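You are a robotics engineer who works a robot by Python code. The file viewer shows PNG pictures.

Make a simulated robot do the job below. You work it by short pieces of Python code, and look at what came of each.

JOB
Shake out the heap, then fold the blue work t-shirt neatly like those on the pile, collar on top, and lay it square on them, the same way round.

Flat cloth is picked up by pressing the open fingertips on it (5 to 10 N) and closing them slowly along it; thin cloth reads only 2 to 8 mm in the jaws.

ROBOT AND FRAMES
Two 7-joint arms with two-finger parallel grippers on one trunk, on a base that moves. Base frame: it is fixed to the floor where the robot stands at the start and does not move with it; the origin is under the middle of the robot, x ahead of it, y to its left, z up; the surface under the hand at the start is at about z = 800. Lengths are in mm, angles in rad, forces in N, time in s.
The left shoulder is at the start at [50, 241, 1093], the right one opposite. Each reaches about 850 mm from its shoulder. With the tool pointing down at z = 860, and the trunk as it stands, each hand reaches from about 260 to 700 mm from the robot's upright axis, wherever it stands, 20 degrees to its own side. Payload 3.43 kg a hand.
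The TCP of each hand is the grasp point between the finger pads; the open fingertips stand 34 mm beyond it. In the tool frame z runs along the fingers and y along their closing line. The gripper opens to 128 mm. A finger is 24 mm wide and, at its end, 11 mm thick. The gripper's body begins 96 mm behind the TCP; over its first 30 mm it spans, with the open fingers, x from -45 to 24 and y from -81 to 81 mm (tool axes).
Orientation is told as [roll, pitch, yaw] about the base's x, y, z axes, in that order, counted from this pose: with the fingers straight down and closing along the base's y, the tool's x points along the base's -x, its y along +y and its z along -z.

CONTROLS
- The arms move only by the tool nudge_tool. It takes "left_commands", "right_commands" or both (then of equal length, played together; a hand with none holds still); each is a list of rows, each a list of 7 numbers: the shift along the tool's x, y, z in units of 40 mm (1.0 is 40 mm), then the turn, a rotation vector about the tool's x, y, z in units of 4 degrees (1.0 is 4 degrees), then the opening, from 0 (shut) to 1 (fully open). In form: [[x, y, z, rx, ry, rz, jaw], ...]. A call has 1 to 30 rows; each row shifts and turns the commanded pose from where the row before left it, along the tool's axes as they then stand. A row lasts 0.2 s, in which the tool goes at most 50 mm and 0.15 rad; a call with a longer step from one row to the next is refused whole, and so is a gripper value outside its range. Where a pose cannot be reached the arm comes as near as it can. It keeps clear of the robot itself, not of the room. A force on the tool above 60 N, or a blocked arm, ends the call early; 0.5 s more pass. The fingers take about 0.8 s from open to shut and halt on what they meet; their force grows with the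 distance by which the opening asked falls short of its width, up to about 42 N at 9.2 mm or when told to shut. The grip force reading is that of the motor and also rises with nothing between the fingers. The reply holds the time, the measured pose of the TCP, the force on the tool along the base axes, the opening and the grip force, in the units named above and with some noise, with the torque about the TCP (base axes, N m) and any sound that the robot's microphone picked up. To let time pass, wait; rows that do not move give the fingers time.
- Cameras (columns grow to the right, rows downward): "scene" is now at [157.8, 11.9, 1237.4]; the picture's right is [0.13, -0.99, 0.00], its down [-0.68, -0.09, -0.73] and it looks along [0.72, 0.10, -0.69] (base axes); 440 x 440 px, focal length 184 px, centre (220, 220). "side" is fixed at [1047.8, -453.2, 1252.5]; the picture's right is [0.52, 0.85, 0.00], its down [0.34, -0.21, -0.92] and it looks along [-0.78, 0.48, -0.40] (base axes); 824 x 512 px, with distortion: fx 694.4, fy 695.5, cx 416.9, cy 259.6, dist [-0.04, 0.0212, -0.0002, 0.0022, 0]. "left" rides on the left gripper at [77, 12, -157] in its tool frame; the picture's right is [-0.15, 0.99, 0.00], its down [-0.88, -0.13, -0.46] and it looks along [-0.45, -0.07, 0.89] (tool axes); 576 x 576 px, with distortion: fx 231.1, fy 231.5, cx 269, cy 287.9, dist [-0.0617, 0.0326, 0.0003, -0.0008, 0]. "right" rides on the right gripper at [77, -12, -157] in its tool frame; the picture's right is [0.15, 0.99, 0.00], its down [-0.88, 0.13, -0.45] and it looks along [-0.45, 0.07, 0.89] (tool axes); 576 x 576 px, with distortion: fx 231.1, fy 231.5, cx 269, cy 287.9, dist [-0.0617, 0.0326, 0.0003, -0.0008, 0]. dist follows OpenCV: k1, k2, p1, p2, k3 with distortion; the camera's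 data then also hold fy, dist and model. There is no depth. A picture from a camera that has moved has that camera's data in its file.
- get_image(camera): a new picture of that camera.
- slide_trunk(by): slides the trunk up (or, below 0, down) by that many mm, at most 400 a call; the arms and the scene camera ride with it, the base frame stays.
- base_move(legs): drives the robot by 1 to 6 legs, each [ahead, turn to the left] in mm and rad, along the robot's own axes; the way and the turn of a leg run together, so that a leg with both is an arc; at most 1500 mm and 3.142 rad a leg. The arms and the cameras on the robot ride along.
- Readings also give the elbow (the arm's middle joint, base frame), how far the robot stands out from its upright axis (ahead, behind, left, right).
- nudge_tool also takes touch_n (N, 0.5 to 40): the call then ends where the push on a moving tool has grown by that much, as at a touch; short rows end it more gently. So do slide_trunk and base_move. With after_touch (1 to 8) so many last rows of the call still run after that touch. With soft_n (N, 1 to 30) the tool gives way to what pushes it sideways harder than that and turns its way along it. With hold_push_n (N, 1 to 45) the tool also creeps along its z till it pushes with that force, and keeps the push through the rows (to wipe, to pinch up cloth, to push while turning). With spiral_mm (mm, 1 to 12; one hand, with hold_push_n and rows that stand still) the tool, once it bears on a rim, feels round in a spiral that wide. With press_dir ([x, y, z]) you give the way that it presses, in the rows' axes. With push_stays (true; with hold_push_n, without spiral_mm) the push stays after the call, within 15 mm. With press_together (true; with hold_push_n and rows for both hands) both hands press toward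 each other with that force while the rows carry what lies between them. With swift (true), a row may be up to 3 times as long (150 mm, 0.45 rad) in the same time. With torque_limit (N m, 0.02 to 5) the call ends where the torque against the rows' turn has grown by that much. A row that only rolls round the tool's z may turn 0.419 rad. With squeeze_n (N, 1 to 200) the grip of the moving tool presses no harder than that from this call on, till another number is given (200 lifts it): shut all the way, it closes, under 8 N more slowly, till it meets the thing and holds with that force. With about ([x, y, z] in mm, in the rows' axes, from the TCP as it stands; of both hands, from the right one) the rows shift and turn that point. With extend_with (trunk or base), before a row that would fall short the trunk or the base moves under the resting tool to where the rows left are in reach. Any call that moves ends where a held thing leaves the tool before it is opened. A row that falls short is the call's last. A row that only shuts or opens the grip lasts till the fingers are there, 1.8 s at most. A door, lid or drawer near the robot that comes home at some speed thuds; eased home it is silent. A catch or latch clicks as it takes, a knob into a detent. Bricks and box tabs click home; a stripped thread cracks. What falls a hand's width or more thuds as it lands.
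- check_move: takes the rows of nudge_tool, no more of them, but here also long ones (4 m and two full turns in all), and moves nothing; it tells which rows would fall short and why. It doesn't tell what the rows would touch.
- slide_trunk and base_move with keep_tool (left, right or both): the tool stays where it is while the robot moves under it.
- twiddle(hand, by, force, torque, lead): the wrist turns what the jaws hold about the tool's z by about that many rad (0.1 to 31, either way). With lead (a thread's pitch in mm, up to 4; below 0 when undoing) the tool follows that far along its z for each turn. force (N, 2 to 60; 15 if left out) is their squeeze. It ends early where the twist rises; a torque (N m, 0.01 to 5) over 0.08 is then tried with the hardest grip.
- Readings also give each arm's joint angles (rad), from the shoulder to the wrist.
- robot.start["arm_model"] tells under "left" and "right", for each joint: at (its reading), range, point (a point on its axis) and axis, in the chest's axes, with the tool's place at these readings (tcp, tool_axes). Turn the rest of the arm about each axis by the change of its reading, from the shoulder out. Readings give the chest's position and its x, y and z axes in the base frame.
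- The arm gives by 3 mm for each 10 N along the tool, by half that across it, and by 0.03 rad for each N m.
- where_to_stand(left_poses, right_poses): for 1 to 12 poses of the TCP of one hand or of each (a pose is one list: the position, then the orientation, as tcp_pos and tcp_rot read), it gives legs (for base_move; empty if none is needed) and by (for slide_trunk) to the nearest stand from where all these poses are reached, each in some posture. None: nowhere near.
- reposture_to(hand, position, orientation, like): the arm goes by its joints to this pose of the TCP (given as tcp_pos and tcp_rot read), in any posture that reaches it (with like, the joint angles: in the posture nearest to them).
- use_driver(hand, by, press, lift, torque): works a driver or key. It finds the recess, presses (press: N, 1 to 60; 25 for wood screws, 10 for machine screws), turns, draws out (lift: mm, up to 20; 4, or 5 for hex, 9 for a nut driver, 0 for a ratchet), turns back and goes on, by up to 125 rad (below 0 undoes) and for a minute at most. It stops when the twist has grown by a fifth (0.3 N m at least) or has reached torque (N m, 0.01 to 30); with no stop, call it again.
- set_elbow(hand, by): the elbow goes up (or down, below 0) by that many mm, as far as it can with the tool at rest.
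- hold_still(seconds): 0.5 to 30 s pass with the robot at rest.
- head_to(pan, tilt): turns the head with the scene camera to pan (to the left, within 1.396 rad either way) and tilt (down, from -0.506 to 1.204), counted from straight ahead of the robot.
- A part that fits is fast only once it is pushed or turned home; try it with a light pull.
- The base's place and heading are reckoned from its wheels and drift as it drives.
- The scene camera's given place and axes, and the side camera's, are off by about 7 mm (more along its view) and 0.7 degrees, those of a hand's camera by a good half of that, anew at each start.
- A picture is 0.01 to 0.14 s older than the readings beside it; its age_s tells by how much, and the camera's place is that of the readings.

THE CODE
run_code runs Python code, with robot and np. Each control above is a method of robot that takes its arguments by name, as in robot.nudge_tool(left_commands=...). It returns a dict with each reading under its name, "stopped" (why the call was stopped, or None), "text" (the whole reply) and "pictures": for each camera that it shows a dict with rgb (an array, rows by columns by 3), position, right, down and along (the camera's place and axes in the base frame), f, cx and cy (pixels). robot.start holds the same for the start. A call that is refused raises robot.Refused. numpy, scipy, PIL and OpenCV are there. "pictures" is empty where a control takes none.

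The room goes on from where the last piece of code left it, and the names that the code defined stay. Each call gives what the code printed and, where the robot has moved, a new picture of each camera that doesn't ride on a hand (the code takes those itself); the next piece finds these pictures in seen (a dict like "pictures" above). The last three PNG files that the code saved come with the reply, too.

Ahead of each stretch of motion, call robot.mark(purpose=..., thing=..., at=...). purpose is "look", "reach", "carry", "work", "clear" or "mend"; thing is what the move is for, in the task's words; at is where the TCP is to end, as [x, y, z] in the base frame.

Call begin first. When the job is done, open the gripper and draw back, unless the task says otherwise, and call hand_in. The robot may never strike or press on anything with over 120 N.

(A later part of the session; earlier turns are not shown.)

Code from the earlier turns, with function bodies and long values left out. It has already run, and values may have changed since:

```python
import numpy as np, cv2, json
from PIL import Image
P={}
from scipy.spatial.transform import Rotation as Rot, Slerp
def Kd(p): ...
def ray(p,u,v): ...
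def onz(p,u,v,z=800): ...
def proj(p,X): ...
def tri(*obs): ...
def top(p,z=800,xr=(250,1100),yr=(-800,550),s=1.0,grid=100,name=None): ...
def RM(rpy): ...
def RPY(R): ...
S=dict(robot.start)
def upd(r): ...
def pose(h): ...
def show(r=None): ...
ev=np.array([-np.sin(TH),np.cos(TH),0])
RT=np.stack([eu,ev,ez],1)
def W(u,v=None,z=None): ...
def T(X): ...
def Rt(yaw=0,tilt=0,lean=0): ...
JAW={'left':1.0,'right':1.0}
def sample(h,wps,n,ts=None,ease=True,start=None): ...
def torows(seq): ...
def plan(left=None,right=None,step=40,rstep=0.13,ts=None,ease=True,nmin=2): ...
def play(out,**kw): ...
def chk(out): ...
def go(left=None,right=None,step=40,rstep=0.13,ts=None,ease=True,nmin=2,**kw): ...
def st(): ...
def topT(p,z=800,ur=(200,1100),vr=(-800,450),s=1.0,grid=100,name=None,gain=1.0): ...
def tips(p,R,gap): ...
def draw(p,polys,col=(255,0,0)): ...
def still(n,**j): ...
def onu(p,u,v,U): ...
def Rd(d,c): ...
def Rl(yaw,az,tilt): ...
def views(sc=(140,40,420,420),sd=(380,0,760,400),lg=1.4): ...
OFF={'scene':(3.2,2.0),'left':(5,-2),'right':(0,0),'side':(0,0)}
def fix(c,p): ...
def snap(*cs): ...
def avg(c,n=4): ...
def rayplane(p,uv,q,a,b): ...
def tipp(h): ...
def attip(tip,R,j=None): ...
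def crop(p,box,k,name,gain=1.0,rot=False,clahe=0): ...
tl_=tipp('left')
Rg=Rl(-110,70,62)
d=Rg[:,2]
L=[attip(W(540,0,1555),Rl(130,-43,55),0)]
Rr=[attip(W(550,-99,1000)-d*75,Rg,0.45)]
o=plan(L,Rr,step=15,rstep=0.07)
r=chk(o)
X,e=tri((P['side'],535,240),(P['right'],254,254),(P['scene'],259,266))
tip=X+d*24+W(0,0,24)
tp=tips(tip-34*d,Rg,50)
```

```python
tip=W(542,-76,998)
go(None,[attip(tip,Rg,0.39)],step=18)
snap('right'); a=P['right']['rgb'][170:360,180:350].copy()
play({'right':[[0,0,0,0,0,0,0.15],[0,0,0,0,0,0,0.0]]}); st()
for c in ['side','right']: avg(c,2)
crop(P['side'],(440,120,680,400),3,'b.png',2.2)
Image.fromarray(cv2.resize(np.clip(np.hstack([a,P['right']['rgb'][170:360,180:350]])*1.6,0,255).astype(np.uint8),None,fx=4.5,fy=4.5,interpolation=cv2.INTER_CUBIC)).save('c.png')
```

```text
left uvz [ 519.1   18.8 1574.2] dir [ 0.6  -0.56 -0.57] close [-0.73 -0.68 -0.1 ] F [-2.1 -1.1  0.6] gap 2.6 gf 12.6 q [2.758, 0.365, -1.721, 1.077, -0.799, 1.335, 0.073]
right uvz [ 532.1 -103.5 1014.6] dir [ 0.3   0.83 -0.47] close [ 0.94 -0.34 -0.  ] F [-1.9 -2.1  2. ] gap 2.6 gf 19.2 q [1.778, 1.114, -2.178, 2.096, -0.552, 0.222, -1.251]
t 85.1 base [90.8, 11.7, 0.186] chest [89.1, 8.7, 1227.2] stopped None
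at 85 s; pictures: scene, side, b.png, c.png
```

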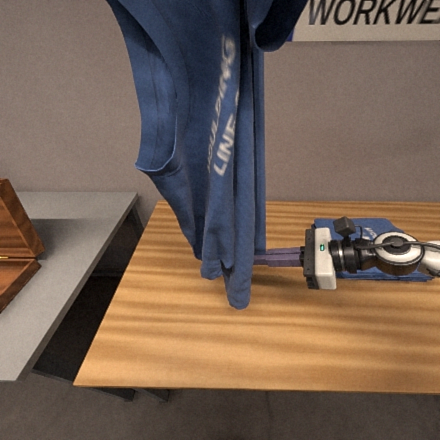

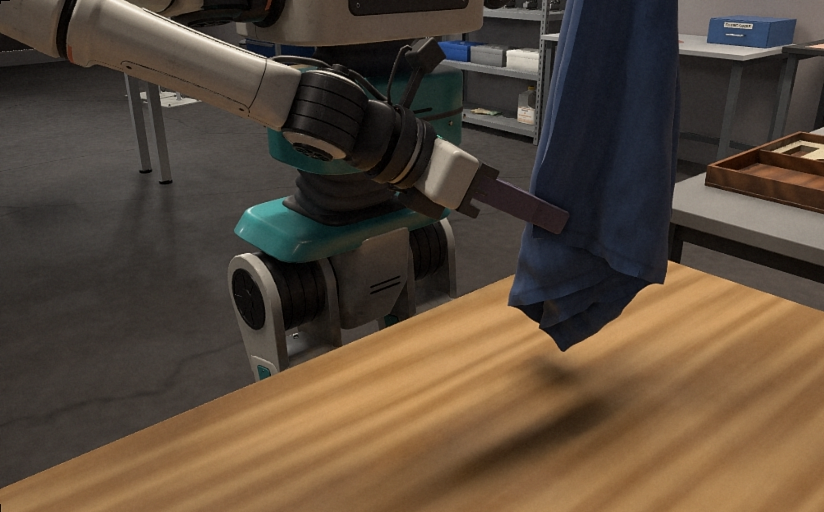

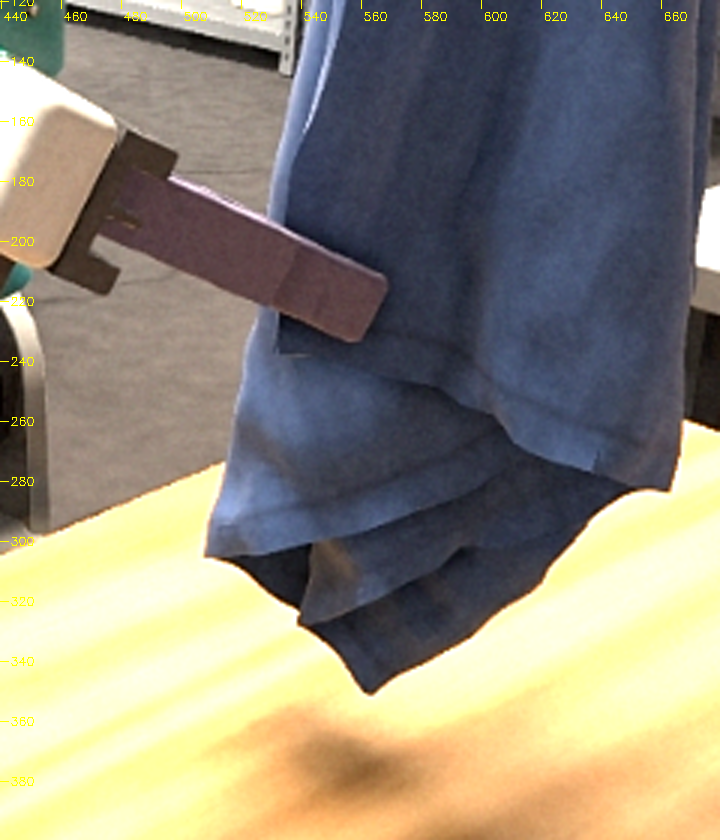

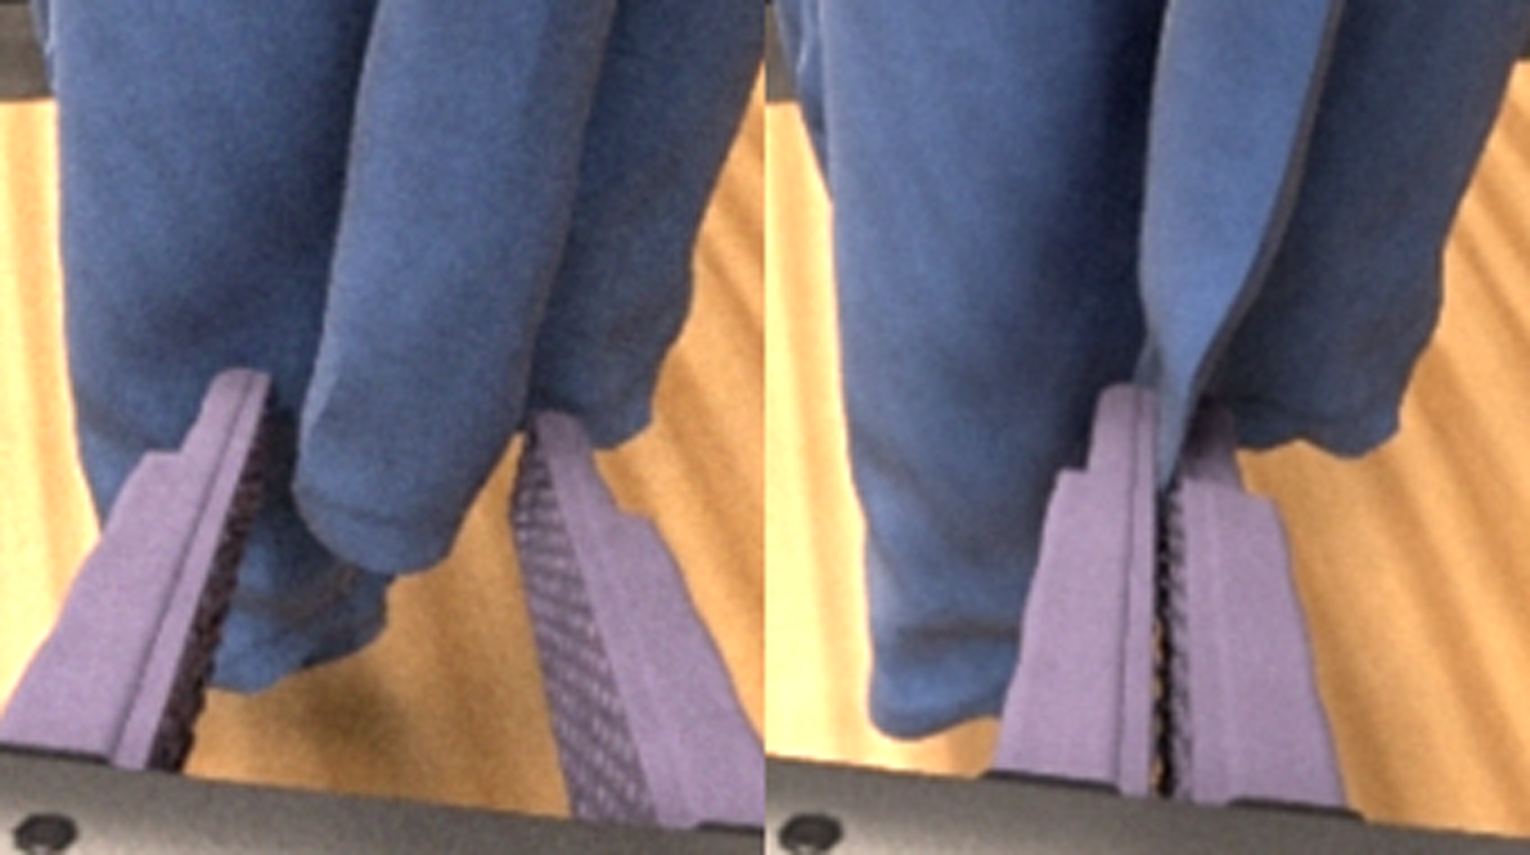

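```python
robot.mark(purpose='work',thing='spread and shake out the t-shirt',at=W(620,-275,1450).tolist())
def Rv(R,a):
    "turn about the table's v axis so that down-pointing fingers swing toward +u"
    return Rot.from_rotvec(-ev*np.radians(a)).as_matrix()@R
LN=Rd((0,-0.55,-0.83),(-1,0,0)); RN=Rd((0,0.25,-0.97),(1,0,0))
def sl(A,B,t): return Slerp([0,1],Rot.from_matrix(np.array([A,B])))(t).as_matrix()
l0,r0=pose('left')[1],pose('right')[1]
L=[];Rr=[]
for t in (0.25,0.5,0.75,1):
    a=np.radians(82*(1-t)); c=np.array([541,-38,1277])*(1-t)+np.array([630,0,1440])*t; hl=272+(4 if t==1 else 0)
    dv=np.array([0,np.cos(a),np.sin(a)])*hl
    L.append(attip(W(c+dv),sl(l0,Rv(LN,40),t),0)); Rr.append(attip(W(c-dv),sl(r0,Rv(RN,40),t),0))
o=plan(L,Rr,ts=[1,2,3,4],step=38); r=chk(o)
if 'every row' in r['text']:
    play(o); upd(robot.head_to(pan=0.0,tilt=0.4)); st(); print(np.linalg.norm(tipp('left')-tipp('right')))
    views(sc=(20,60,420,420),sd=(300,0,824,400))
```

```text
17 rows: every row is in reach
left uvz [ 611.3  293.9 1462.4] dir [ 0.54 -0.55 -0.64] close [-0.77 -0.   -0.64] F [-2.8 -0.8  1.4] gap 2.6 gf 12.7 q [2.445, 0.843, -1.646, 1.018, -0.923, 1.569, -1.365]
right uvz [ 607.8 -285.9 1464.2] dir [ 0.63  0.25 -0.74] close [ 0.76 -0.    0.65] F [ 0.9 -1.2 -1.7] gap 2.6 gf 18.7 q [2.62, 0.756, -1.82, 1.178, -1.107, 1.56, -1.155]
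t 90.3 base [90.8, 11.7, 0.186] chest [89.1, 8.7, 1227.6] stopped None
552.6124113936286
at 90 s; pictures: scene, side, a.png, b.png, c.png
```

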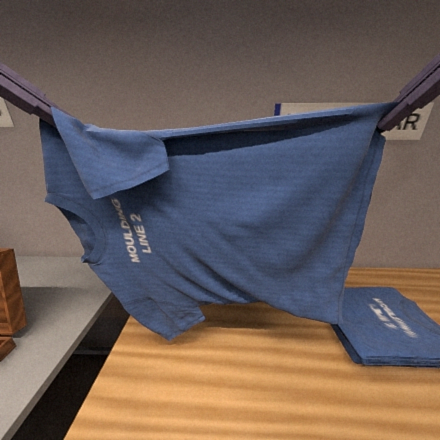

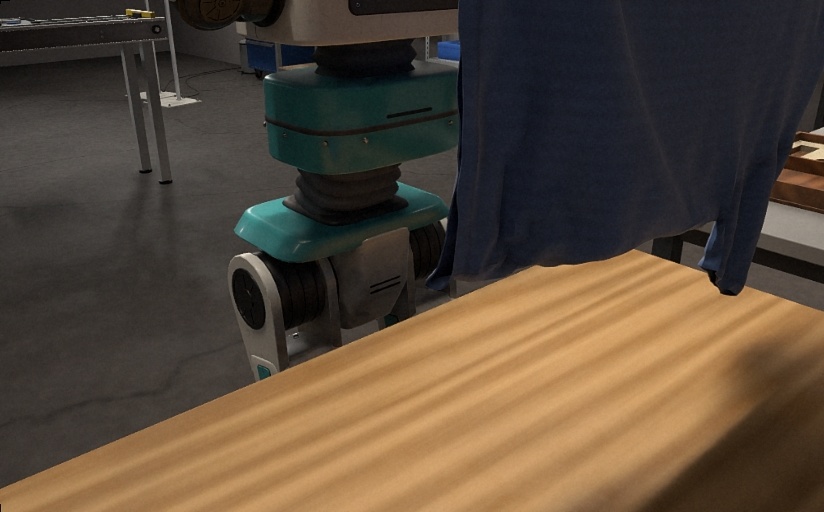

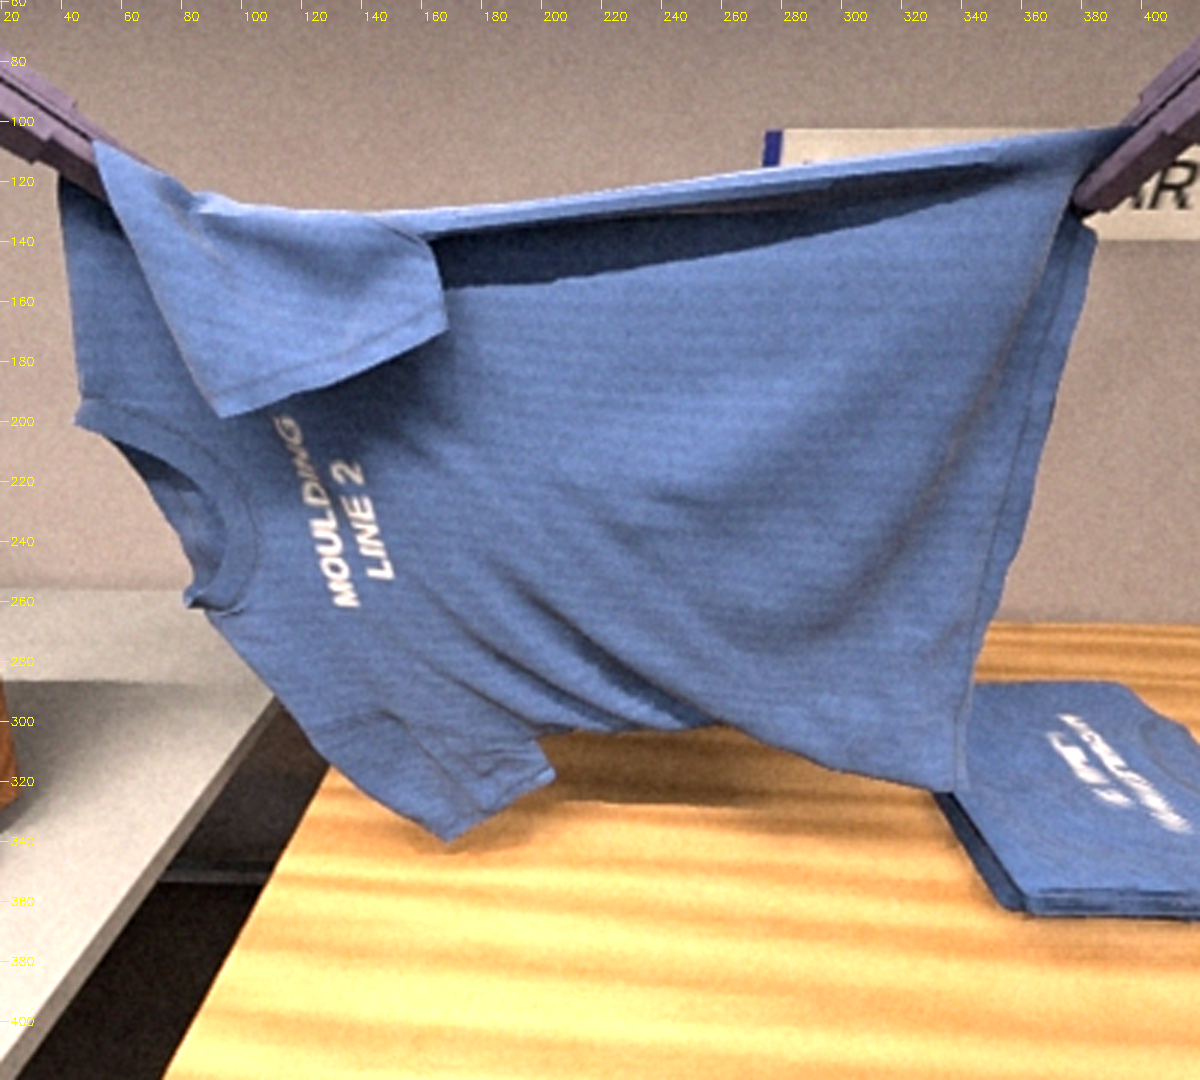

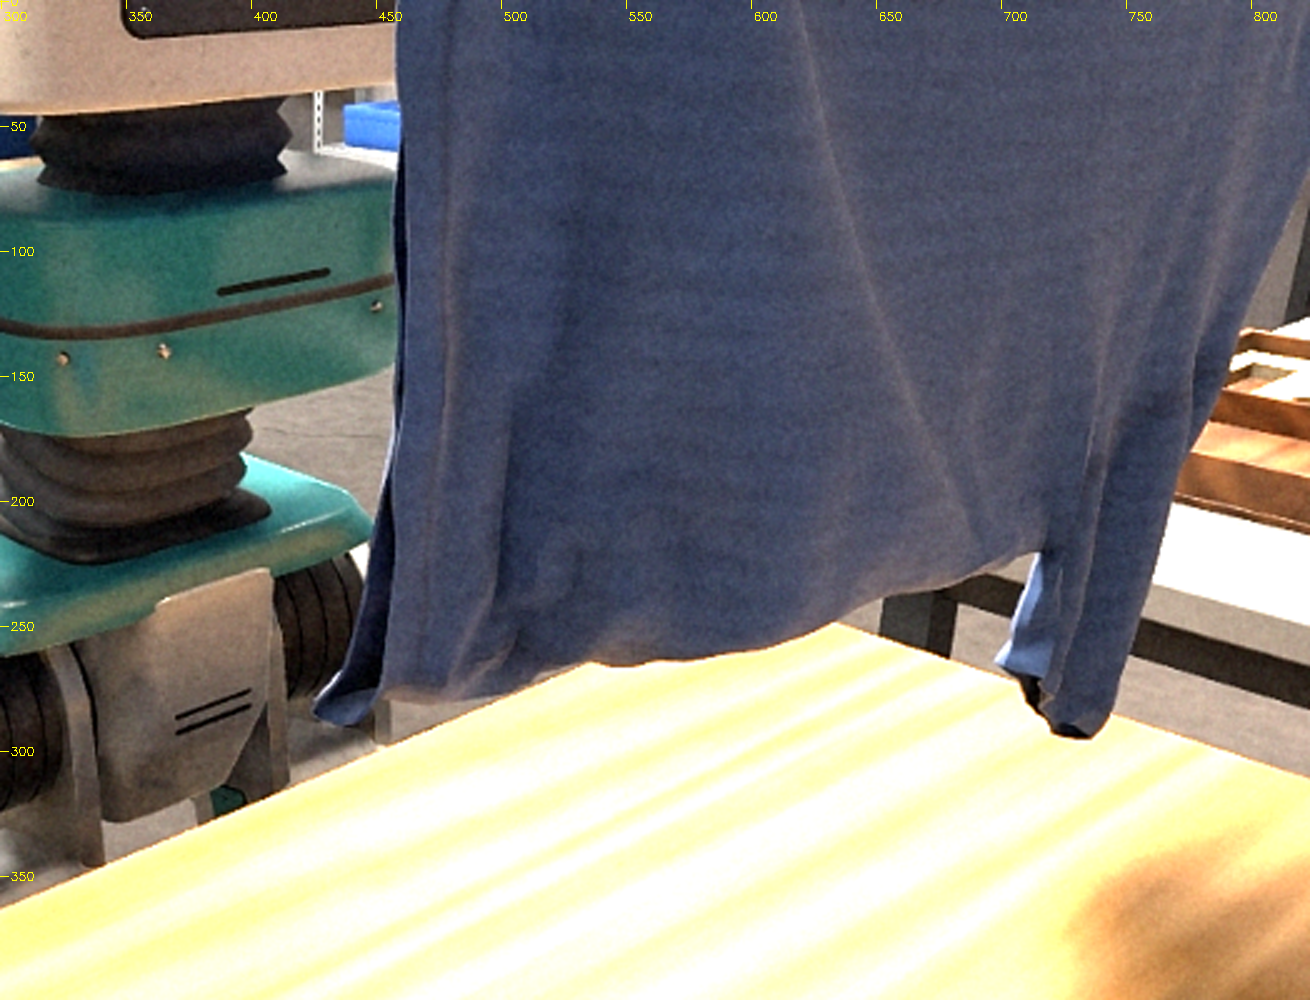

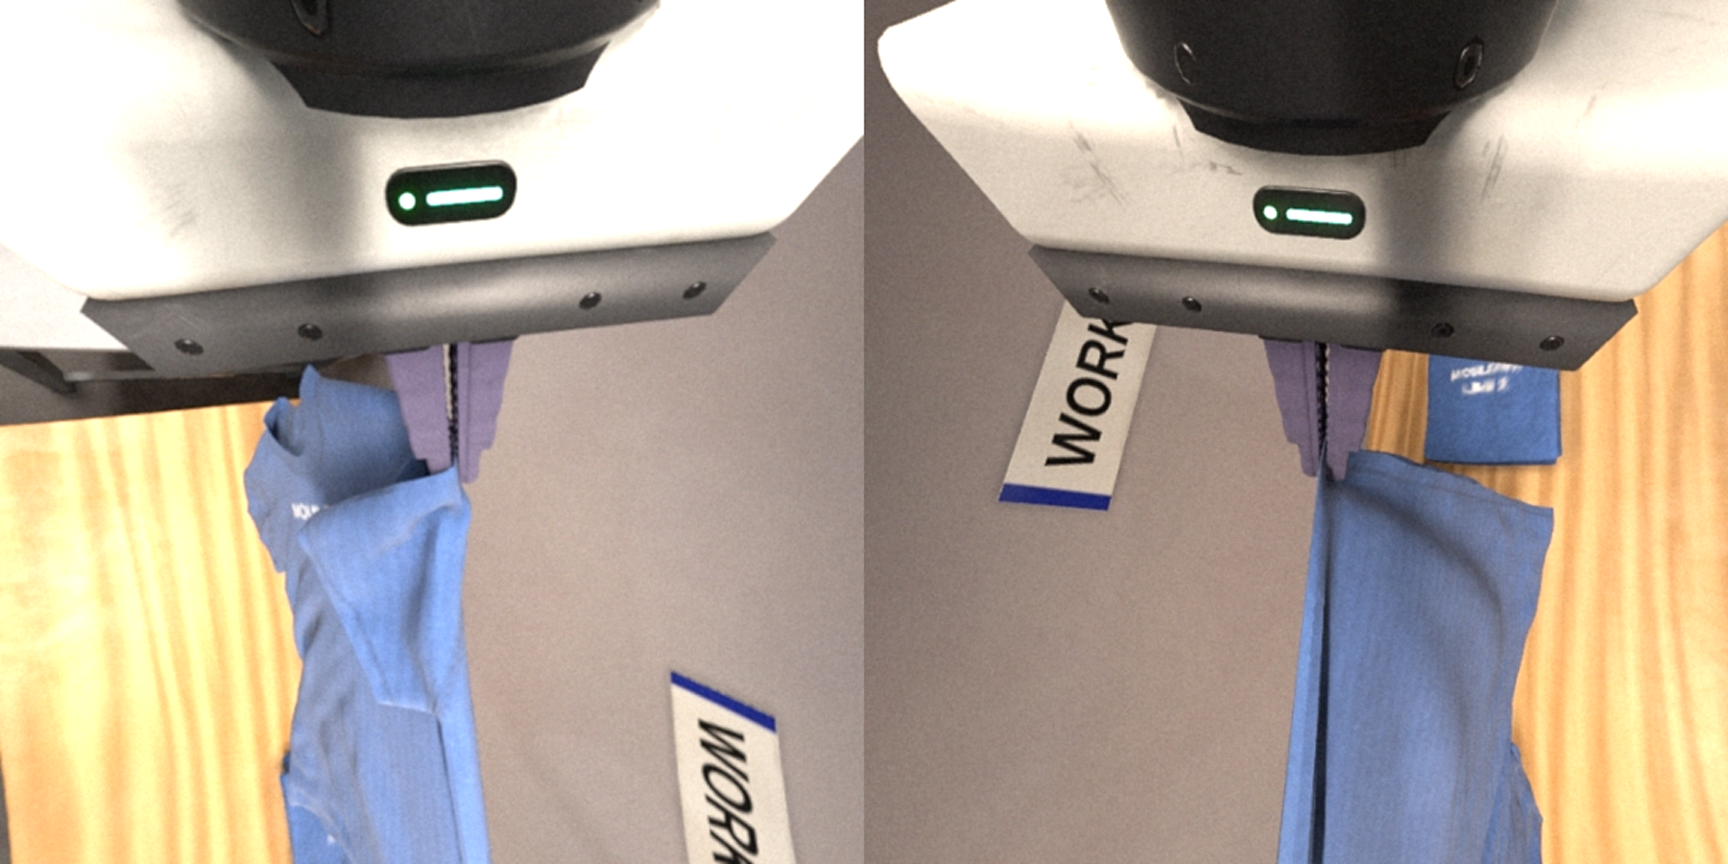

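```python
avg('scene',5);avg('side',3);avg('left',3);avg('right',3)
P3={k:dict(v) for k,v in P.items()}
def front(p,U,vr=(-400,400),zr=(800,1550),s=1.5,name='a.png',gain=1.4):
    vs=np.arange(vr[1],vr[0],-1/s); zs=np.arange(zr[1],zr[0],-1/s); V,Z=np.meshgrid(vs,zs)
    X=np.stack([np.full(V.size,U),V.ravel(),Z.ravel()],-1)@RT.T
    uv=proj(p,X).astype(np.float32)
    im=cv2.remap(np.clip(p['rgb']*gain,0,255).astype(np.uint8),uv[:,0].reshape(V.shape),uv[:,1].reshape(V.shape),cv2.INTER_CUBIC)
    ov=im.copy()
    for z in range(zr[0],zr[1],50): cv2.line(ov,(0,int((zr[1]-z)*s)),(im.shape[1],int((zr[1]-z)*s)),(255,255,255),1)
    for v in range(vr[0],vr[1],50): cv2.line(ov,(int((vr[1]-v)*s),0),(int((vr[1]-v)*s),im.shape[0]),(255,255,255),1)
    im=cv2.addWeighted(ov,.25,im,.75,0)
    for z in range(zr[0],zr[1],50): cv2.putText(im,str(z),(2,int((zr[1]-z)*s)-2),0,.45,(255,255,0),1)
    for v in range(vr[0],vr[1],50): cv2.putText(im,str(v),(int((vr[1]-v)*s)+2,12),0,.45,(255,255,0),1)
    Image.fromarray(im).save(name)
front(P['scene'],622)
for nm,a,b in (('low sleeve',(169,340),(733,294)),('hem corner',(341,323),(427,286)),('armpit',(198,304),(716,221))):
    X,e=tri((P['scene'],*a),(P['side'],*b)); print(nm,T(X).round(0),np.round(e,1))
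def un(x,y,right=False): return (575.5-(x-(864 if right else 0))/1.5,575.5-y/1.5)
for nm,a,b in (('up sleeve top',(94,198),un(299,531)),('up sleeve under',(169,169),un(383,703)),('neck1',(45,201),un(309,367)),('neck2',(82,261),un(281,399))):
    X,e=tri((P['scene'],*a),(P['left'],*b)); print(nm,T(X).round(0),np.round(e,1))
```

```text
low sleeve [632. 162. 865.] [3.1 3.1]
hem corner [ 577. -291. 1005.] [1.8 1.8]
armpit [642.  67. 992.] [3.1 3.1]
up sleeve top [ 576.  228. 1318.] [0.1 0.1]
up sleeve under [ 597.   93. 1366.] [1. 1.]
neck1 [ 612.  354. 1301.] [0. 0.]
neck2 [ 634.  339. 1145.] [3. 3.]
at 90 s; pictures: a.png
```

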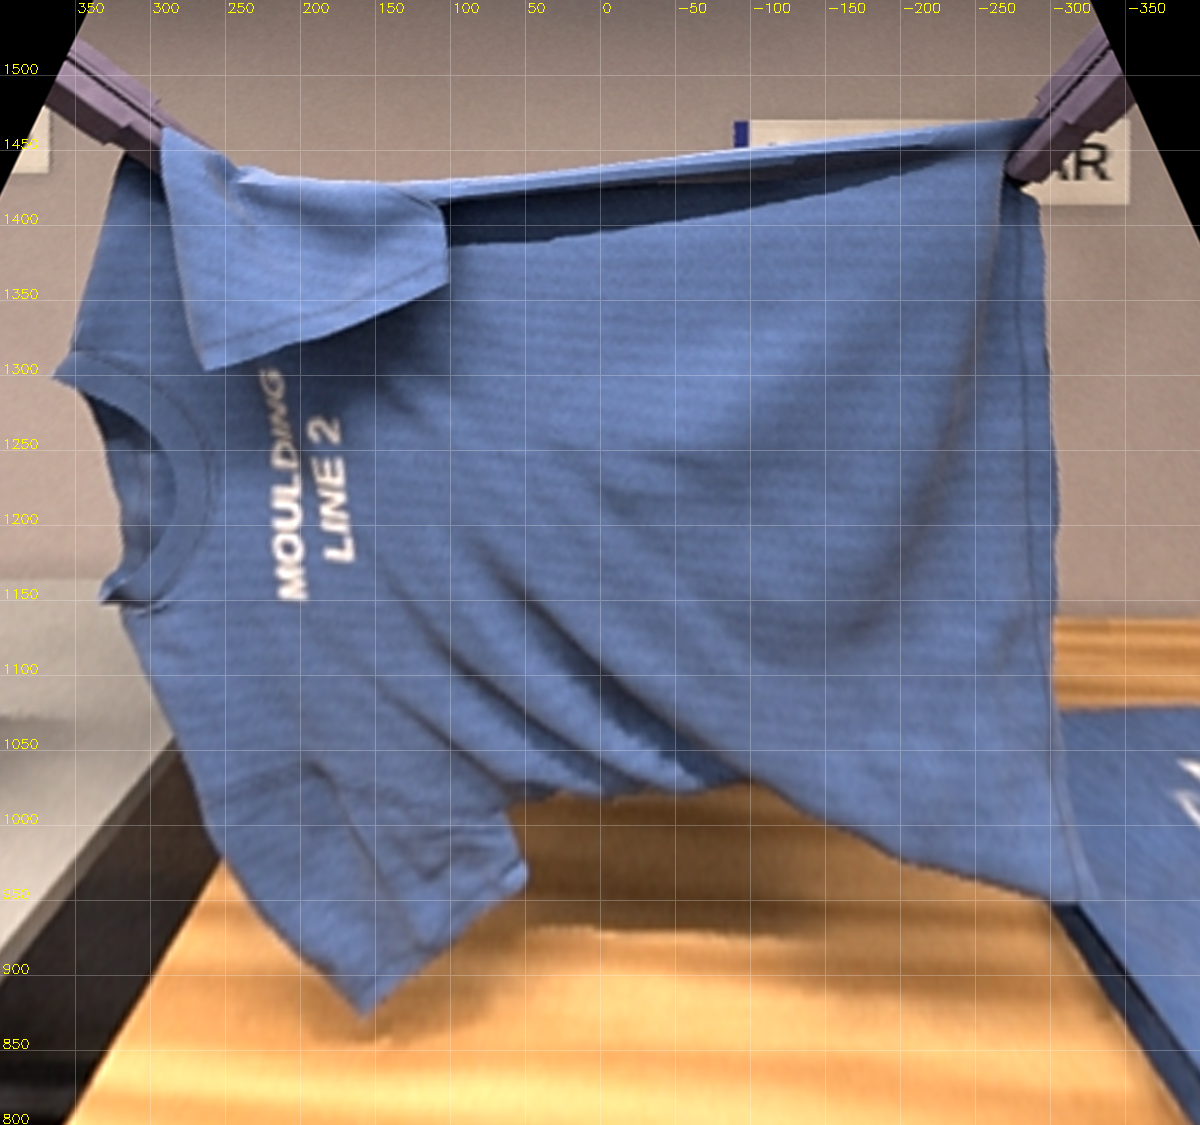

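```python
def shiftrows(h,steps):
    p,R=pose(h); return [[*map(float,R.T@W(s)/40),0,0,0,JAW[h]] for s in steps]
sh=[(-35,0,40),(70,0,-75),(-70,0,75),(70,0,-75),(-35,0,35),(0,0,0)]
o={'left':shiftrows('left',[(a,b+(3 if i==0 else 0),c) for i,(a,b,c) in enumerate(sh)]),'right':shiftrows('right',[(a,b-(3 if i==0 else 0),c) for i,(a,b,c) in enumerate(sh)])}
r=chk(o)
if 'every row' in r['text']:
    play(o,swift=True); st(); upd(robot.hold_still(seconds=1.0))
    snap(); front(P['scene'],622)
```

```text
6 rows: every row is in reach
left uvz [ 611.3  297.2 1461.7] dir [ 0.54 -0.55 -0.64] close [-0.77 -0.01 -0.64] F [-0.7 -2.5  0.4] gap 2.6 gf 12.5 q [2.449, 0.845, -1.653, 1.011, -0.92, 1.573, -1.374]
right uvz [ 609.8 -288.9 1462.9] dir [ 0.62  0.25 -0.74] close [ 0.76 -0.    0.64] F [ 1.2  0.4 -0.7] gap 2.6 gf 19.0 q [2.635, 0.754, -1.857, 1.171, -1.087, 1.546, -1.171]
t 92.9 base [90.8, 11.7, 0.186] chest [89.2, 8.7, 1227.3] stopped None
at 95 s; pictures: scene, side, a.png
```

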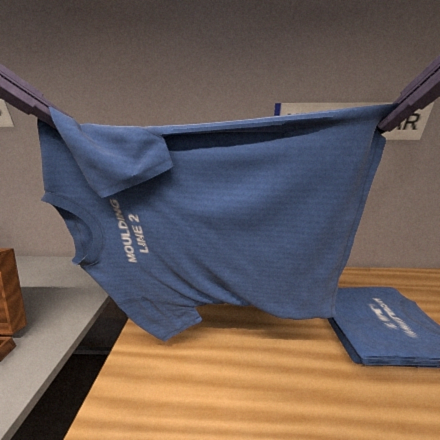

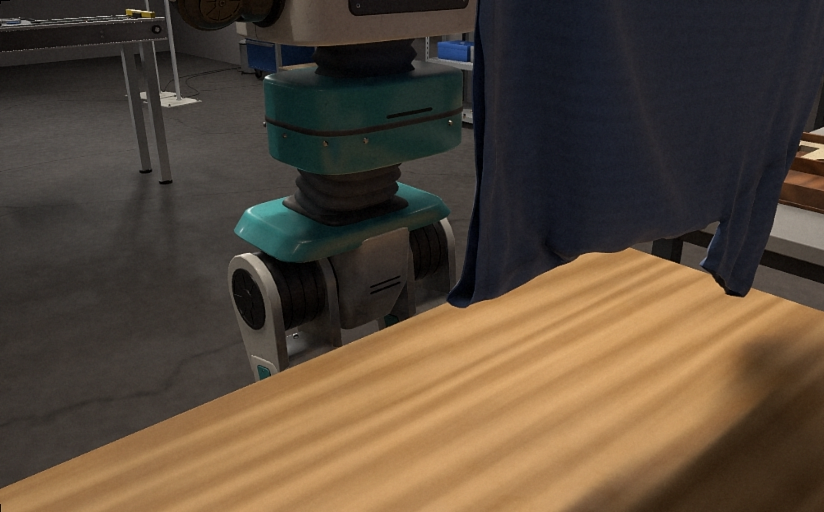

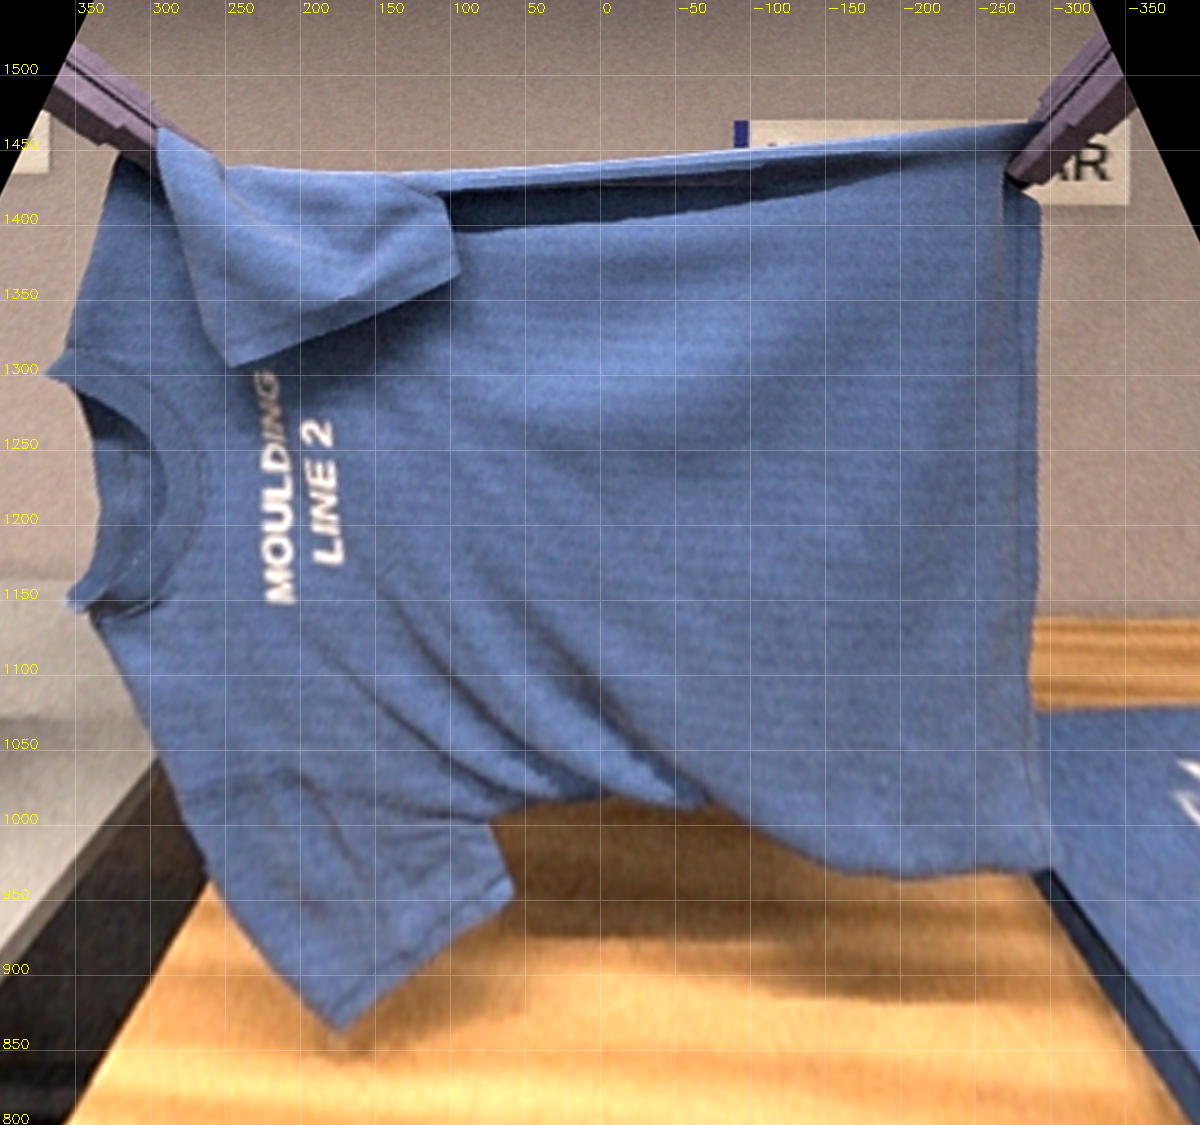

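```python
vL,vR=252,-307
LF=Rv(Rd((0,-0.27,-0.96),(-1,0,0)),74); RF=Rv(Rd((0,0.1,-1),(1,0,0)),73)
out=[attip(W(790,262,1440),sl(Rv(LN,40),LF,0.55),0),attip(W(945,vL,1398),LF,0)],[attip(W(790,-297,1440),sl(Rv(RN,40),RF,0.55),0),attip(W(945,vR,1398),RF,0)]
lay=[(880,1345,0.1),(740,1225,0.3),(600,1100,0.55),(480,990,0.8),(388,930,1.0)]
Ll=[attip(W(u,vL,z),sl(LF,LN,t),0) for u,z,t in lay]; Rl_=[attip(W(u,vR,z),sl(RF,RN,t),0) for u,z,t in lay]
o=plan(out[0]+Ll,out[1]+Rl_,step=48,rstep=0.14); r=chk(o)
```

```text
30 rows: left hand would fall short: row 9 (row 9: the arm is stretched; short by 35.0 mm and 0.07 rad; another posture of the arm reaches the last pose; with extend_with the robot looks for a place from which the rows are in reach)
at 95 s; pictures: scene, side
```

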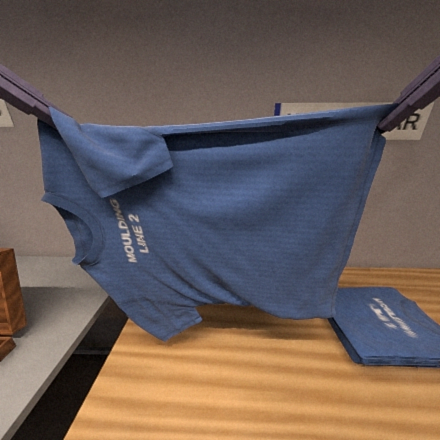

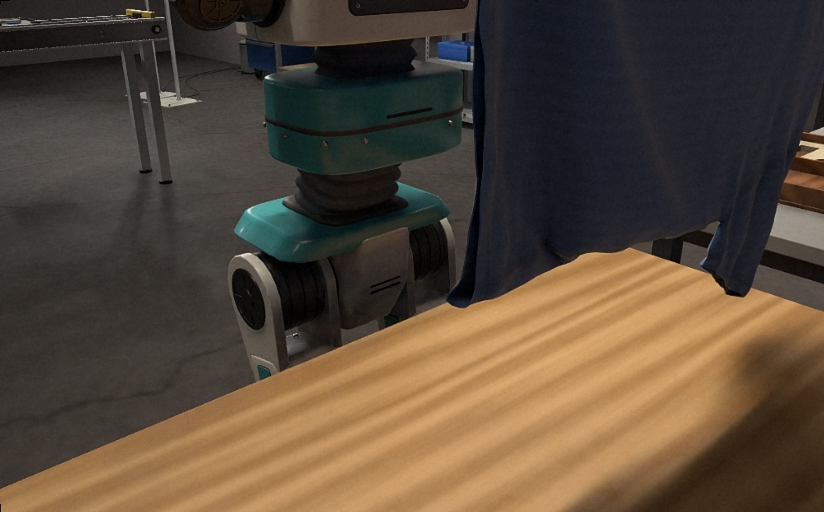

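```python
LF=Rv(Rd((0,-0.17,-0.98),(-1,0,0)),77); RF=Rv(Rd((0,0.05,-1),(1,0,0)),76)
out=[attip(W(790,262,1435),sl(Rv(LN,40),LF,0.6),0),attip(W(935,vL,1390),LF,0)],[attip(W(790,-297,1435),sl(Rv(RN,40),RF,0.6),0),attip(W(935,vR,1390),RF,0)]
lay=[(872,1340,0.08),(735,1222,0.28),(598,1100,0.53),(480,992,0.8),(388,930,1.0)]
Ll=[attip(W(u,vL,z),sl(LF,LN,t),0) for u,z,t in lay]; Rl_=[attip(W(u,vR,z),sl(RF,RN,t),0) for u,z,t in lay]
o=plan(out[0]+Ll,out[1]+Rl_,step=48,rstep=0.14); r=chk(o)
```

```text
29 rows: every row is in reach
at 95 s; pictures: scene, side
```

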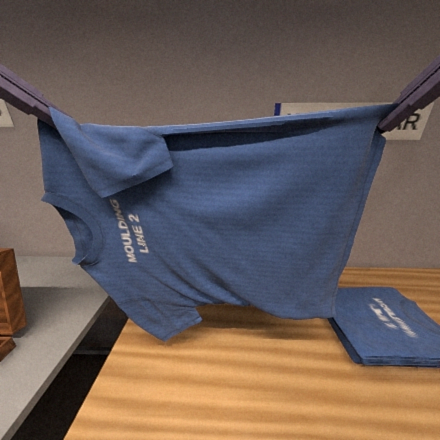

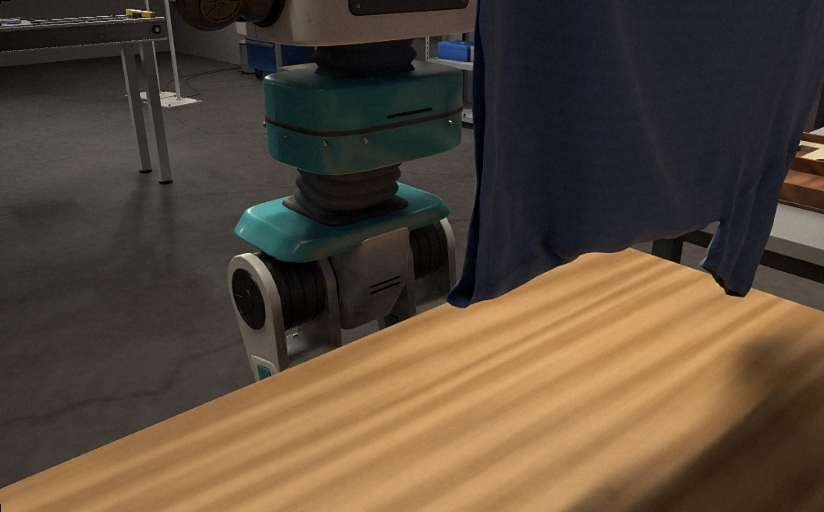

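```python
robot.mark(purpose='carry',thing='t-shirt, laid flat and print down on the table',at=W(388,vR,960).tolist())
go(out[0],out[1],step=40,rstep=0.12); st()
o=plan(Ll,Rl_,step=45,rstep=0.14)
play(o); upd(robot.head_to(pan=0.0,tilt=0.95)); st()
for c in ['scene','side','left','right']: avg(c,3)
topT(P['scene'],z=803,ur=(250,1000),vr=(-450,420),s=1.5,grid=50,name='a.png',gain=1.3)
Image.fromarray(cv2.resize(np.clip(np.hstack([P['left']['rgb'][::-1,::-1],P['right']['rgb'][::-1,::-1]])*1.2,0,255).astype(np.uint8),None,fx=1.5,fy=1.5,interpolation=cv2.INTER_CUBIC)).save('c.png')
```

```text
left uvz [ 901.8  256.9 1398.7] dir [ 0.96 -0.17 -0.22] close [-0.22  0.   -0.97] F [-1.8 -5.9  3.1] gap 3.0 gf 12.4 q [2.037, 0.443, -1.782, 0.707, -1.438, 0.541, -1.388]
right uvz [ 899.5 -308.5 1399.4] dir [ 0.97  0.05 -0.24] close [0.24 0.   0.97] F [ 1.6  1.3 -0.8] gap 2.6 gf 19.1 q [2.112, 0.48, -1.939, 0.754, -1.538, 0.559, -1.194]
t 98.2 base [90.8, 11.7, 0.186] chest [89.1, 8.7, 1227.1] stopped None
left uvz [390.  270.2 957.1] dir [ 0.01 -0.55 -0.83] close [-1.   -0.   -0.01] F [-1.  -0.4  0.5] gap 2.6 gf 13.0 q [1.991, 1.653, -2.248, 2.208, -1.208, 1.098, -1.178]
right uvz [ 386.8 -315.6  963.6] dir [ 0.    0.25 -0.97] close [ 1. -0.  0.] F [ 0.4  0.9 -0.3] gap 2.6 gf 18.8 q [2.1, 1.621, -2.231, 2.328, -1.487, 1.328, -0.874]
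t 104.2 base [90.8, 11.7, 0.186] chest [89.0, 8.7, 1228.0] stopped None
at 104 s; pictures: scene, side, a.png, c.png
```

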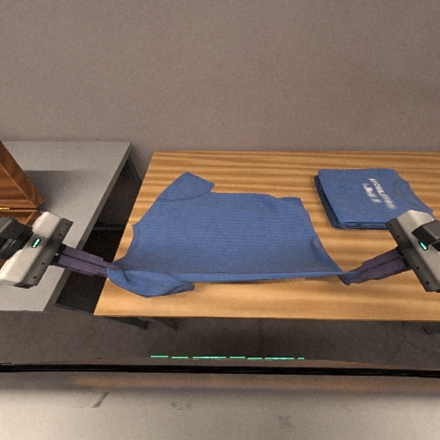

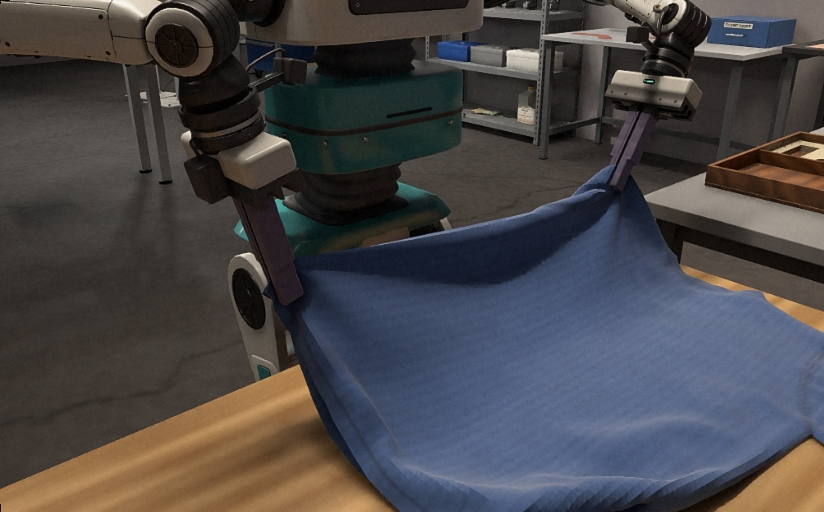

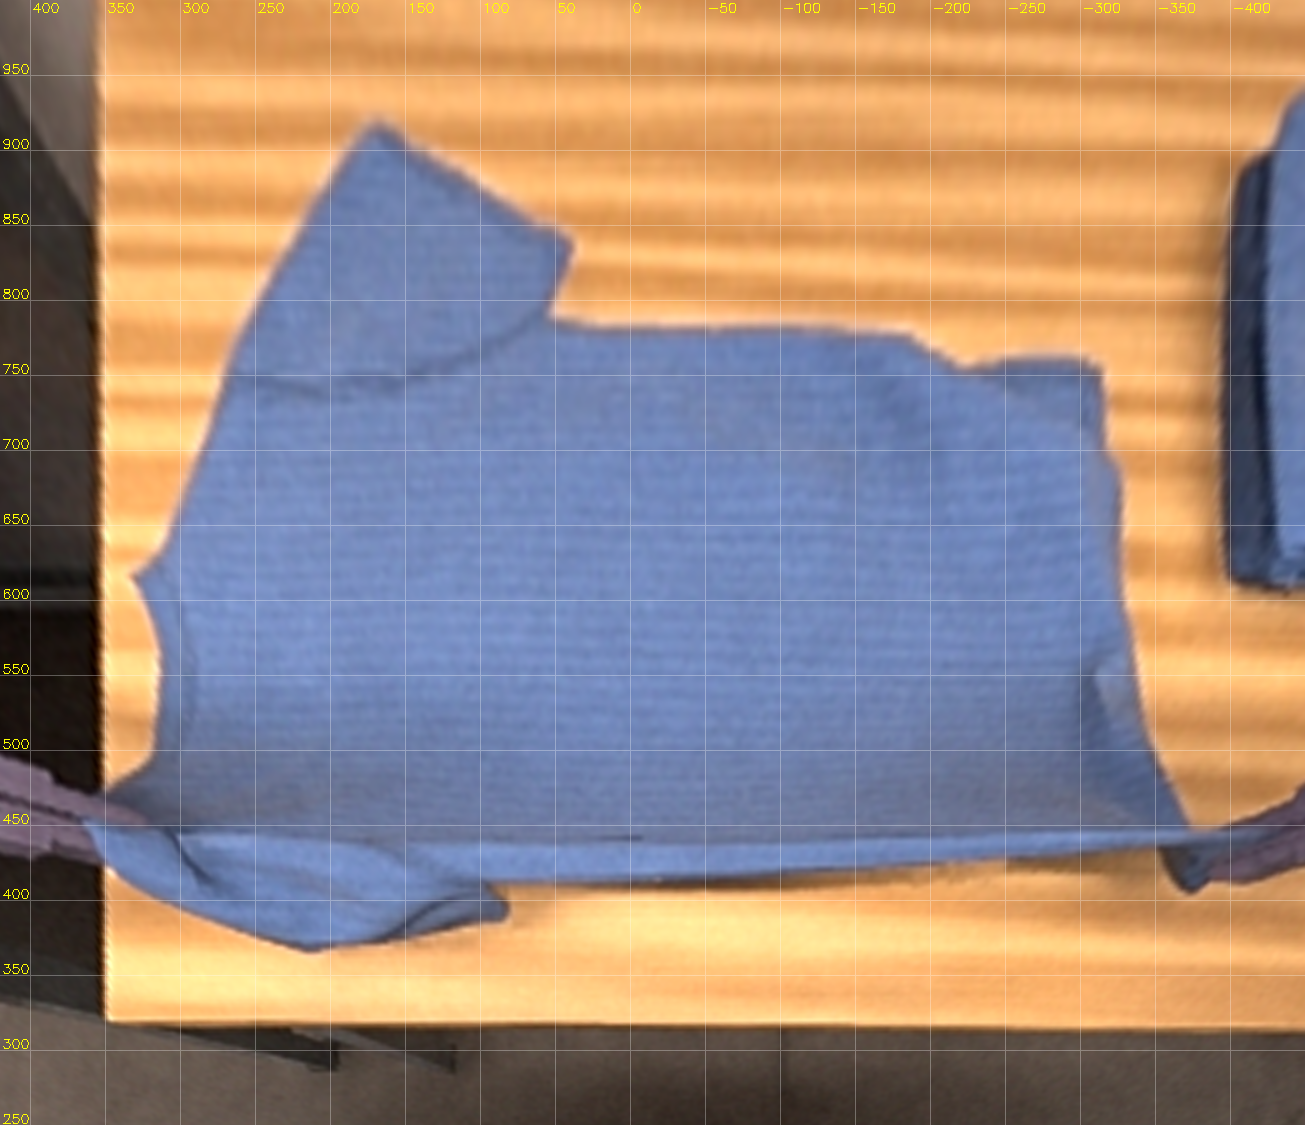

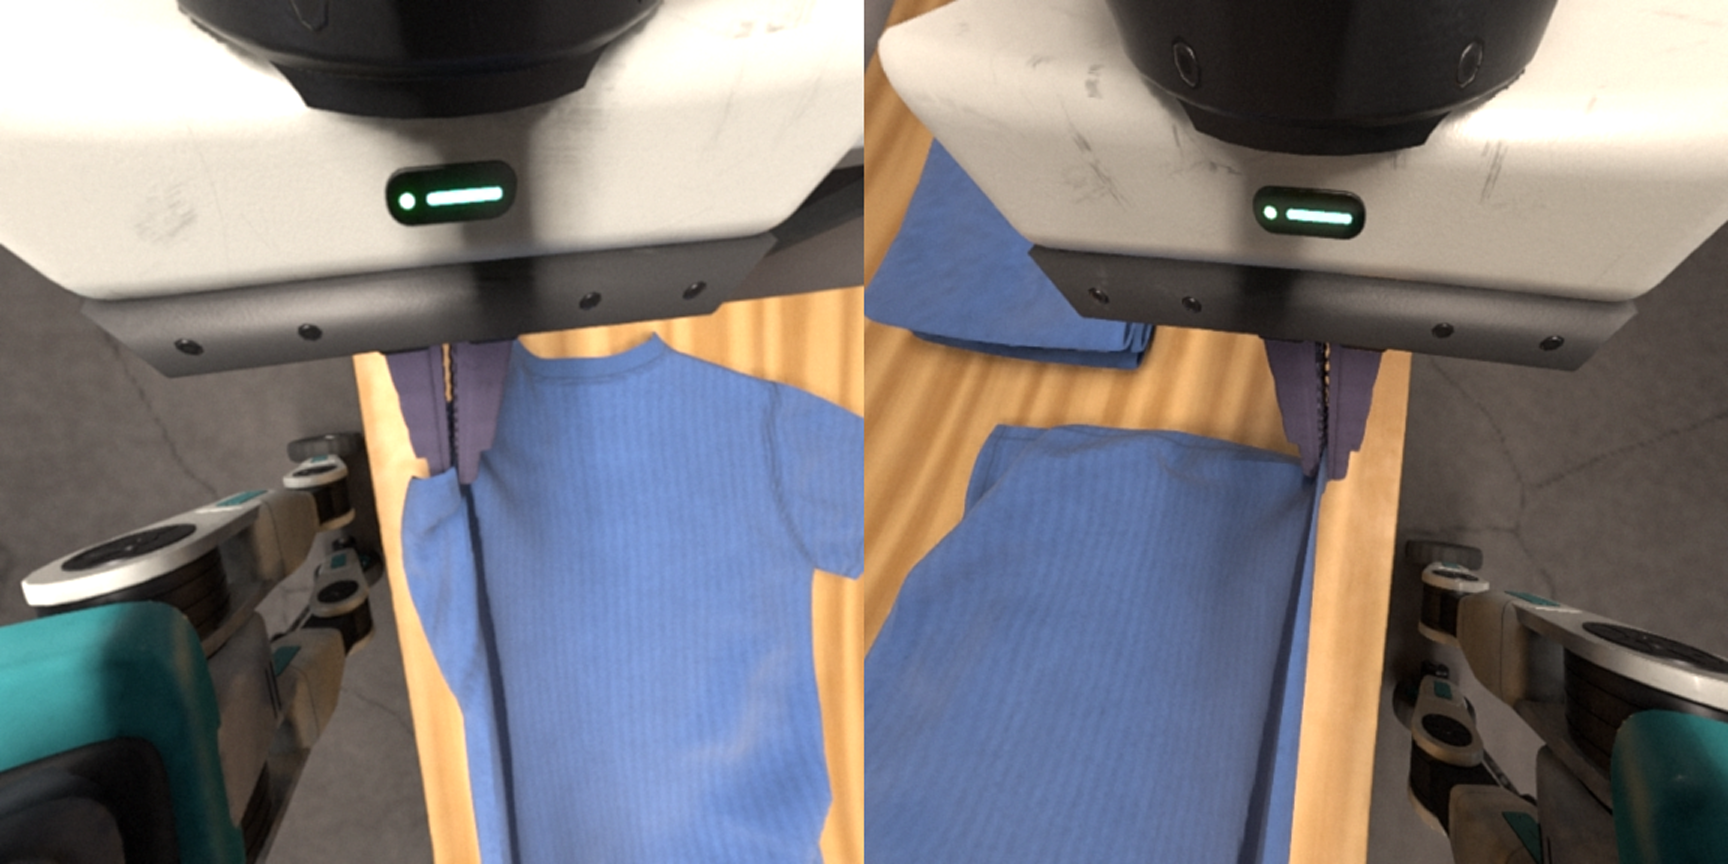

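```python
topT(P['left'],z=804,ur=(300,1000),vr=(-450,420),s=1.4,grid=50,name='a.png',gain=1.2)
topT(P['right'],z=804,ur=(300,1000),vr=(-450,420),s=1.4,grid=50,name='b.png',gain=1.3)
crop(P['side'],(260,150,824,512),2.5,'c.png',1.8)
print(T(tipp('left')),T(tipp('right')))
```

```text
[390.23627327 251.32230698 928.81093399] [ 386.88527546 -307.15943854  930.66547174]
at 104 s; pictures: a.png, b.png, c.png
```

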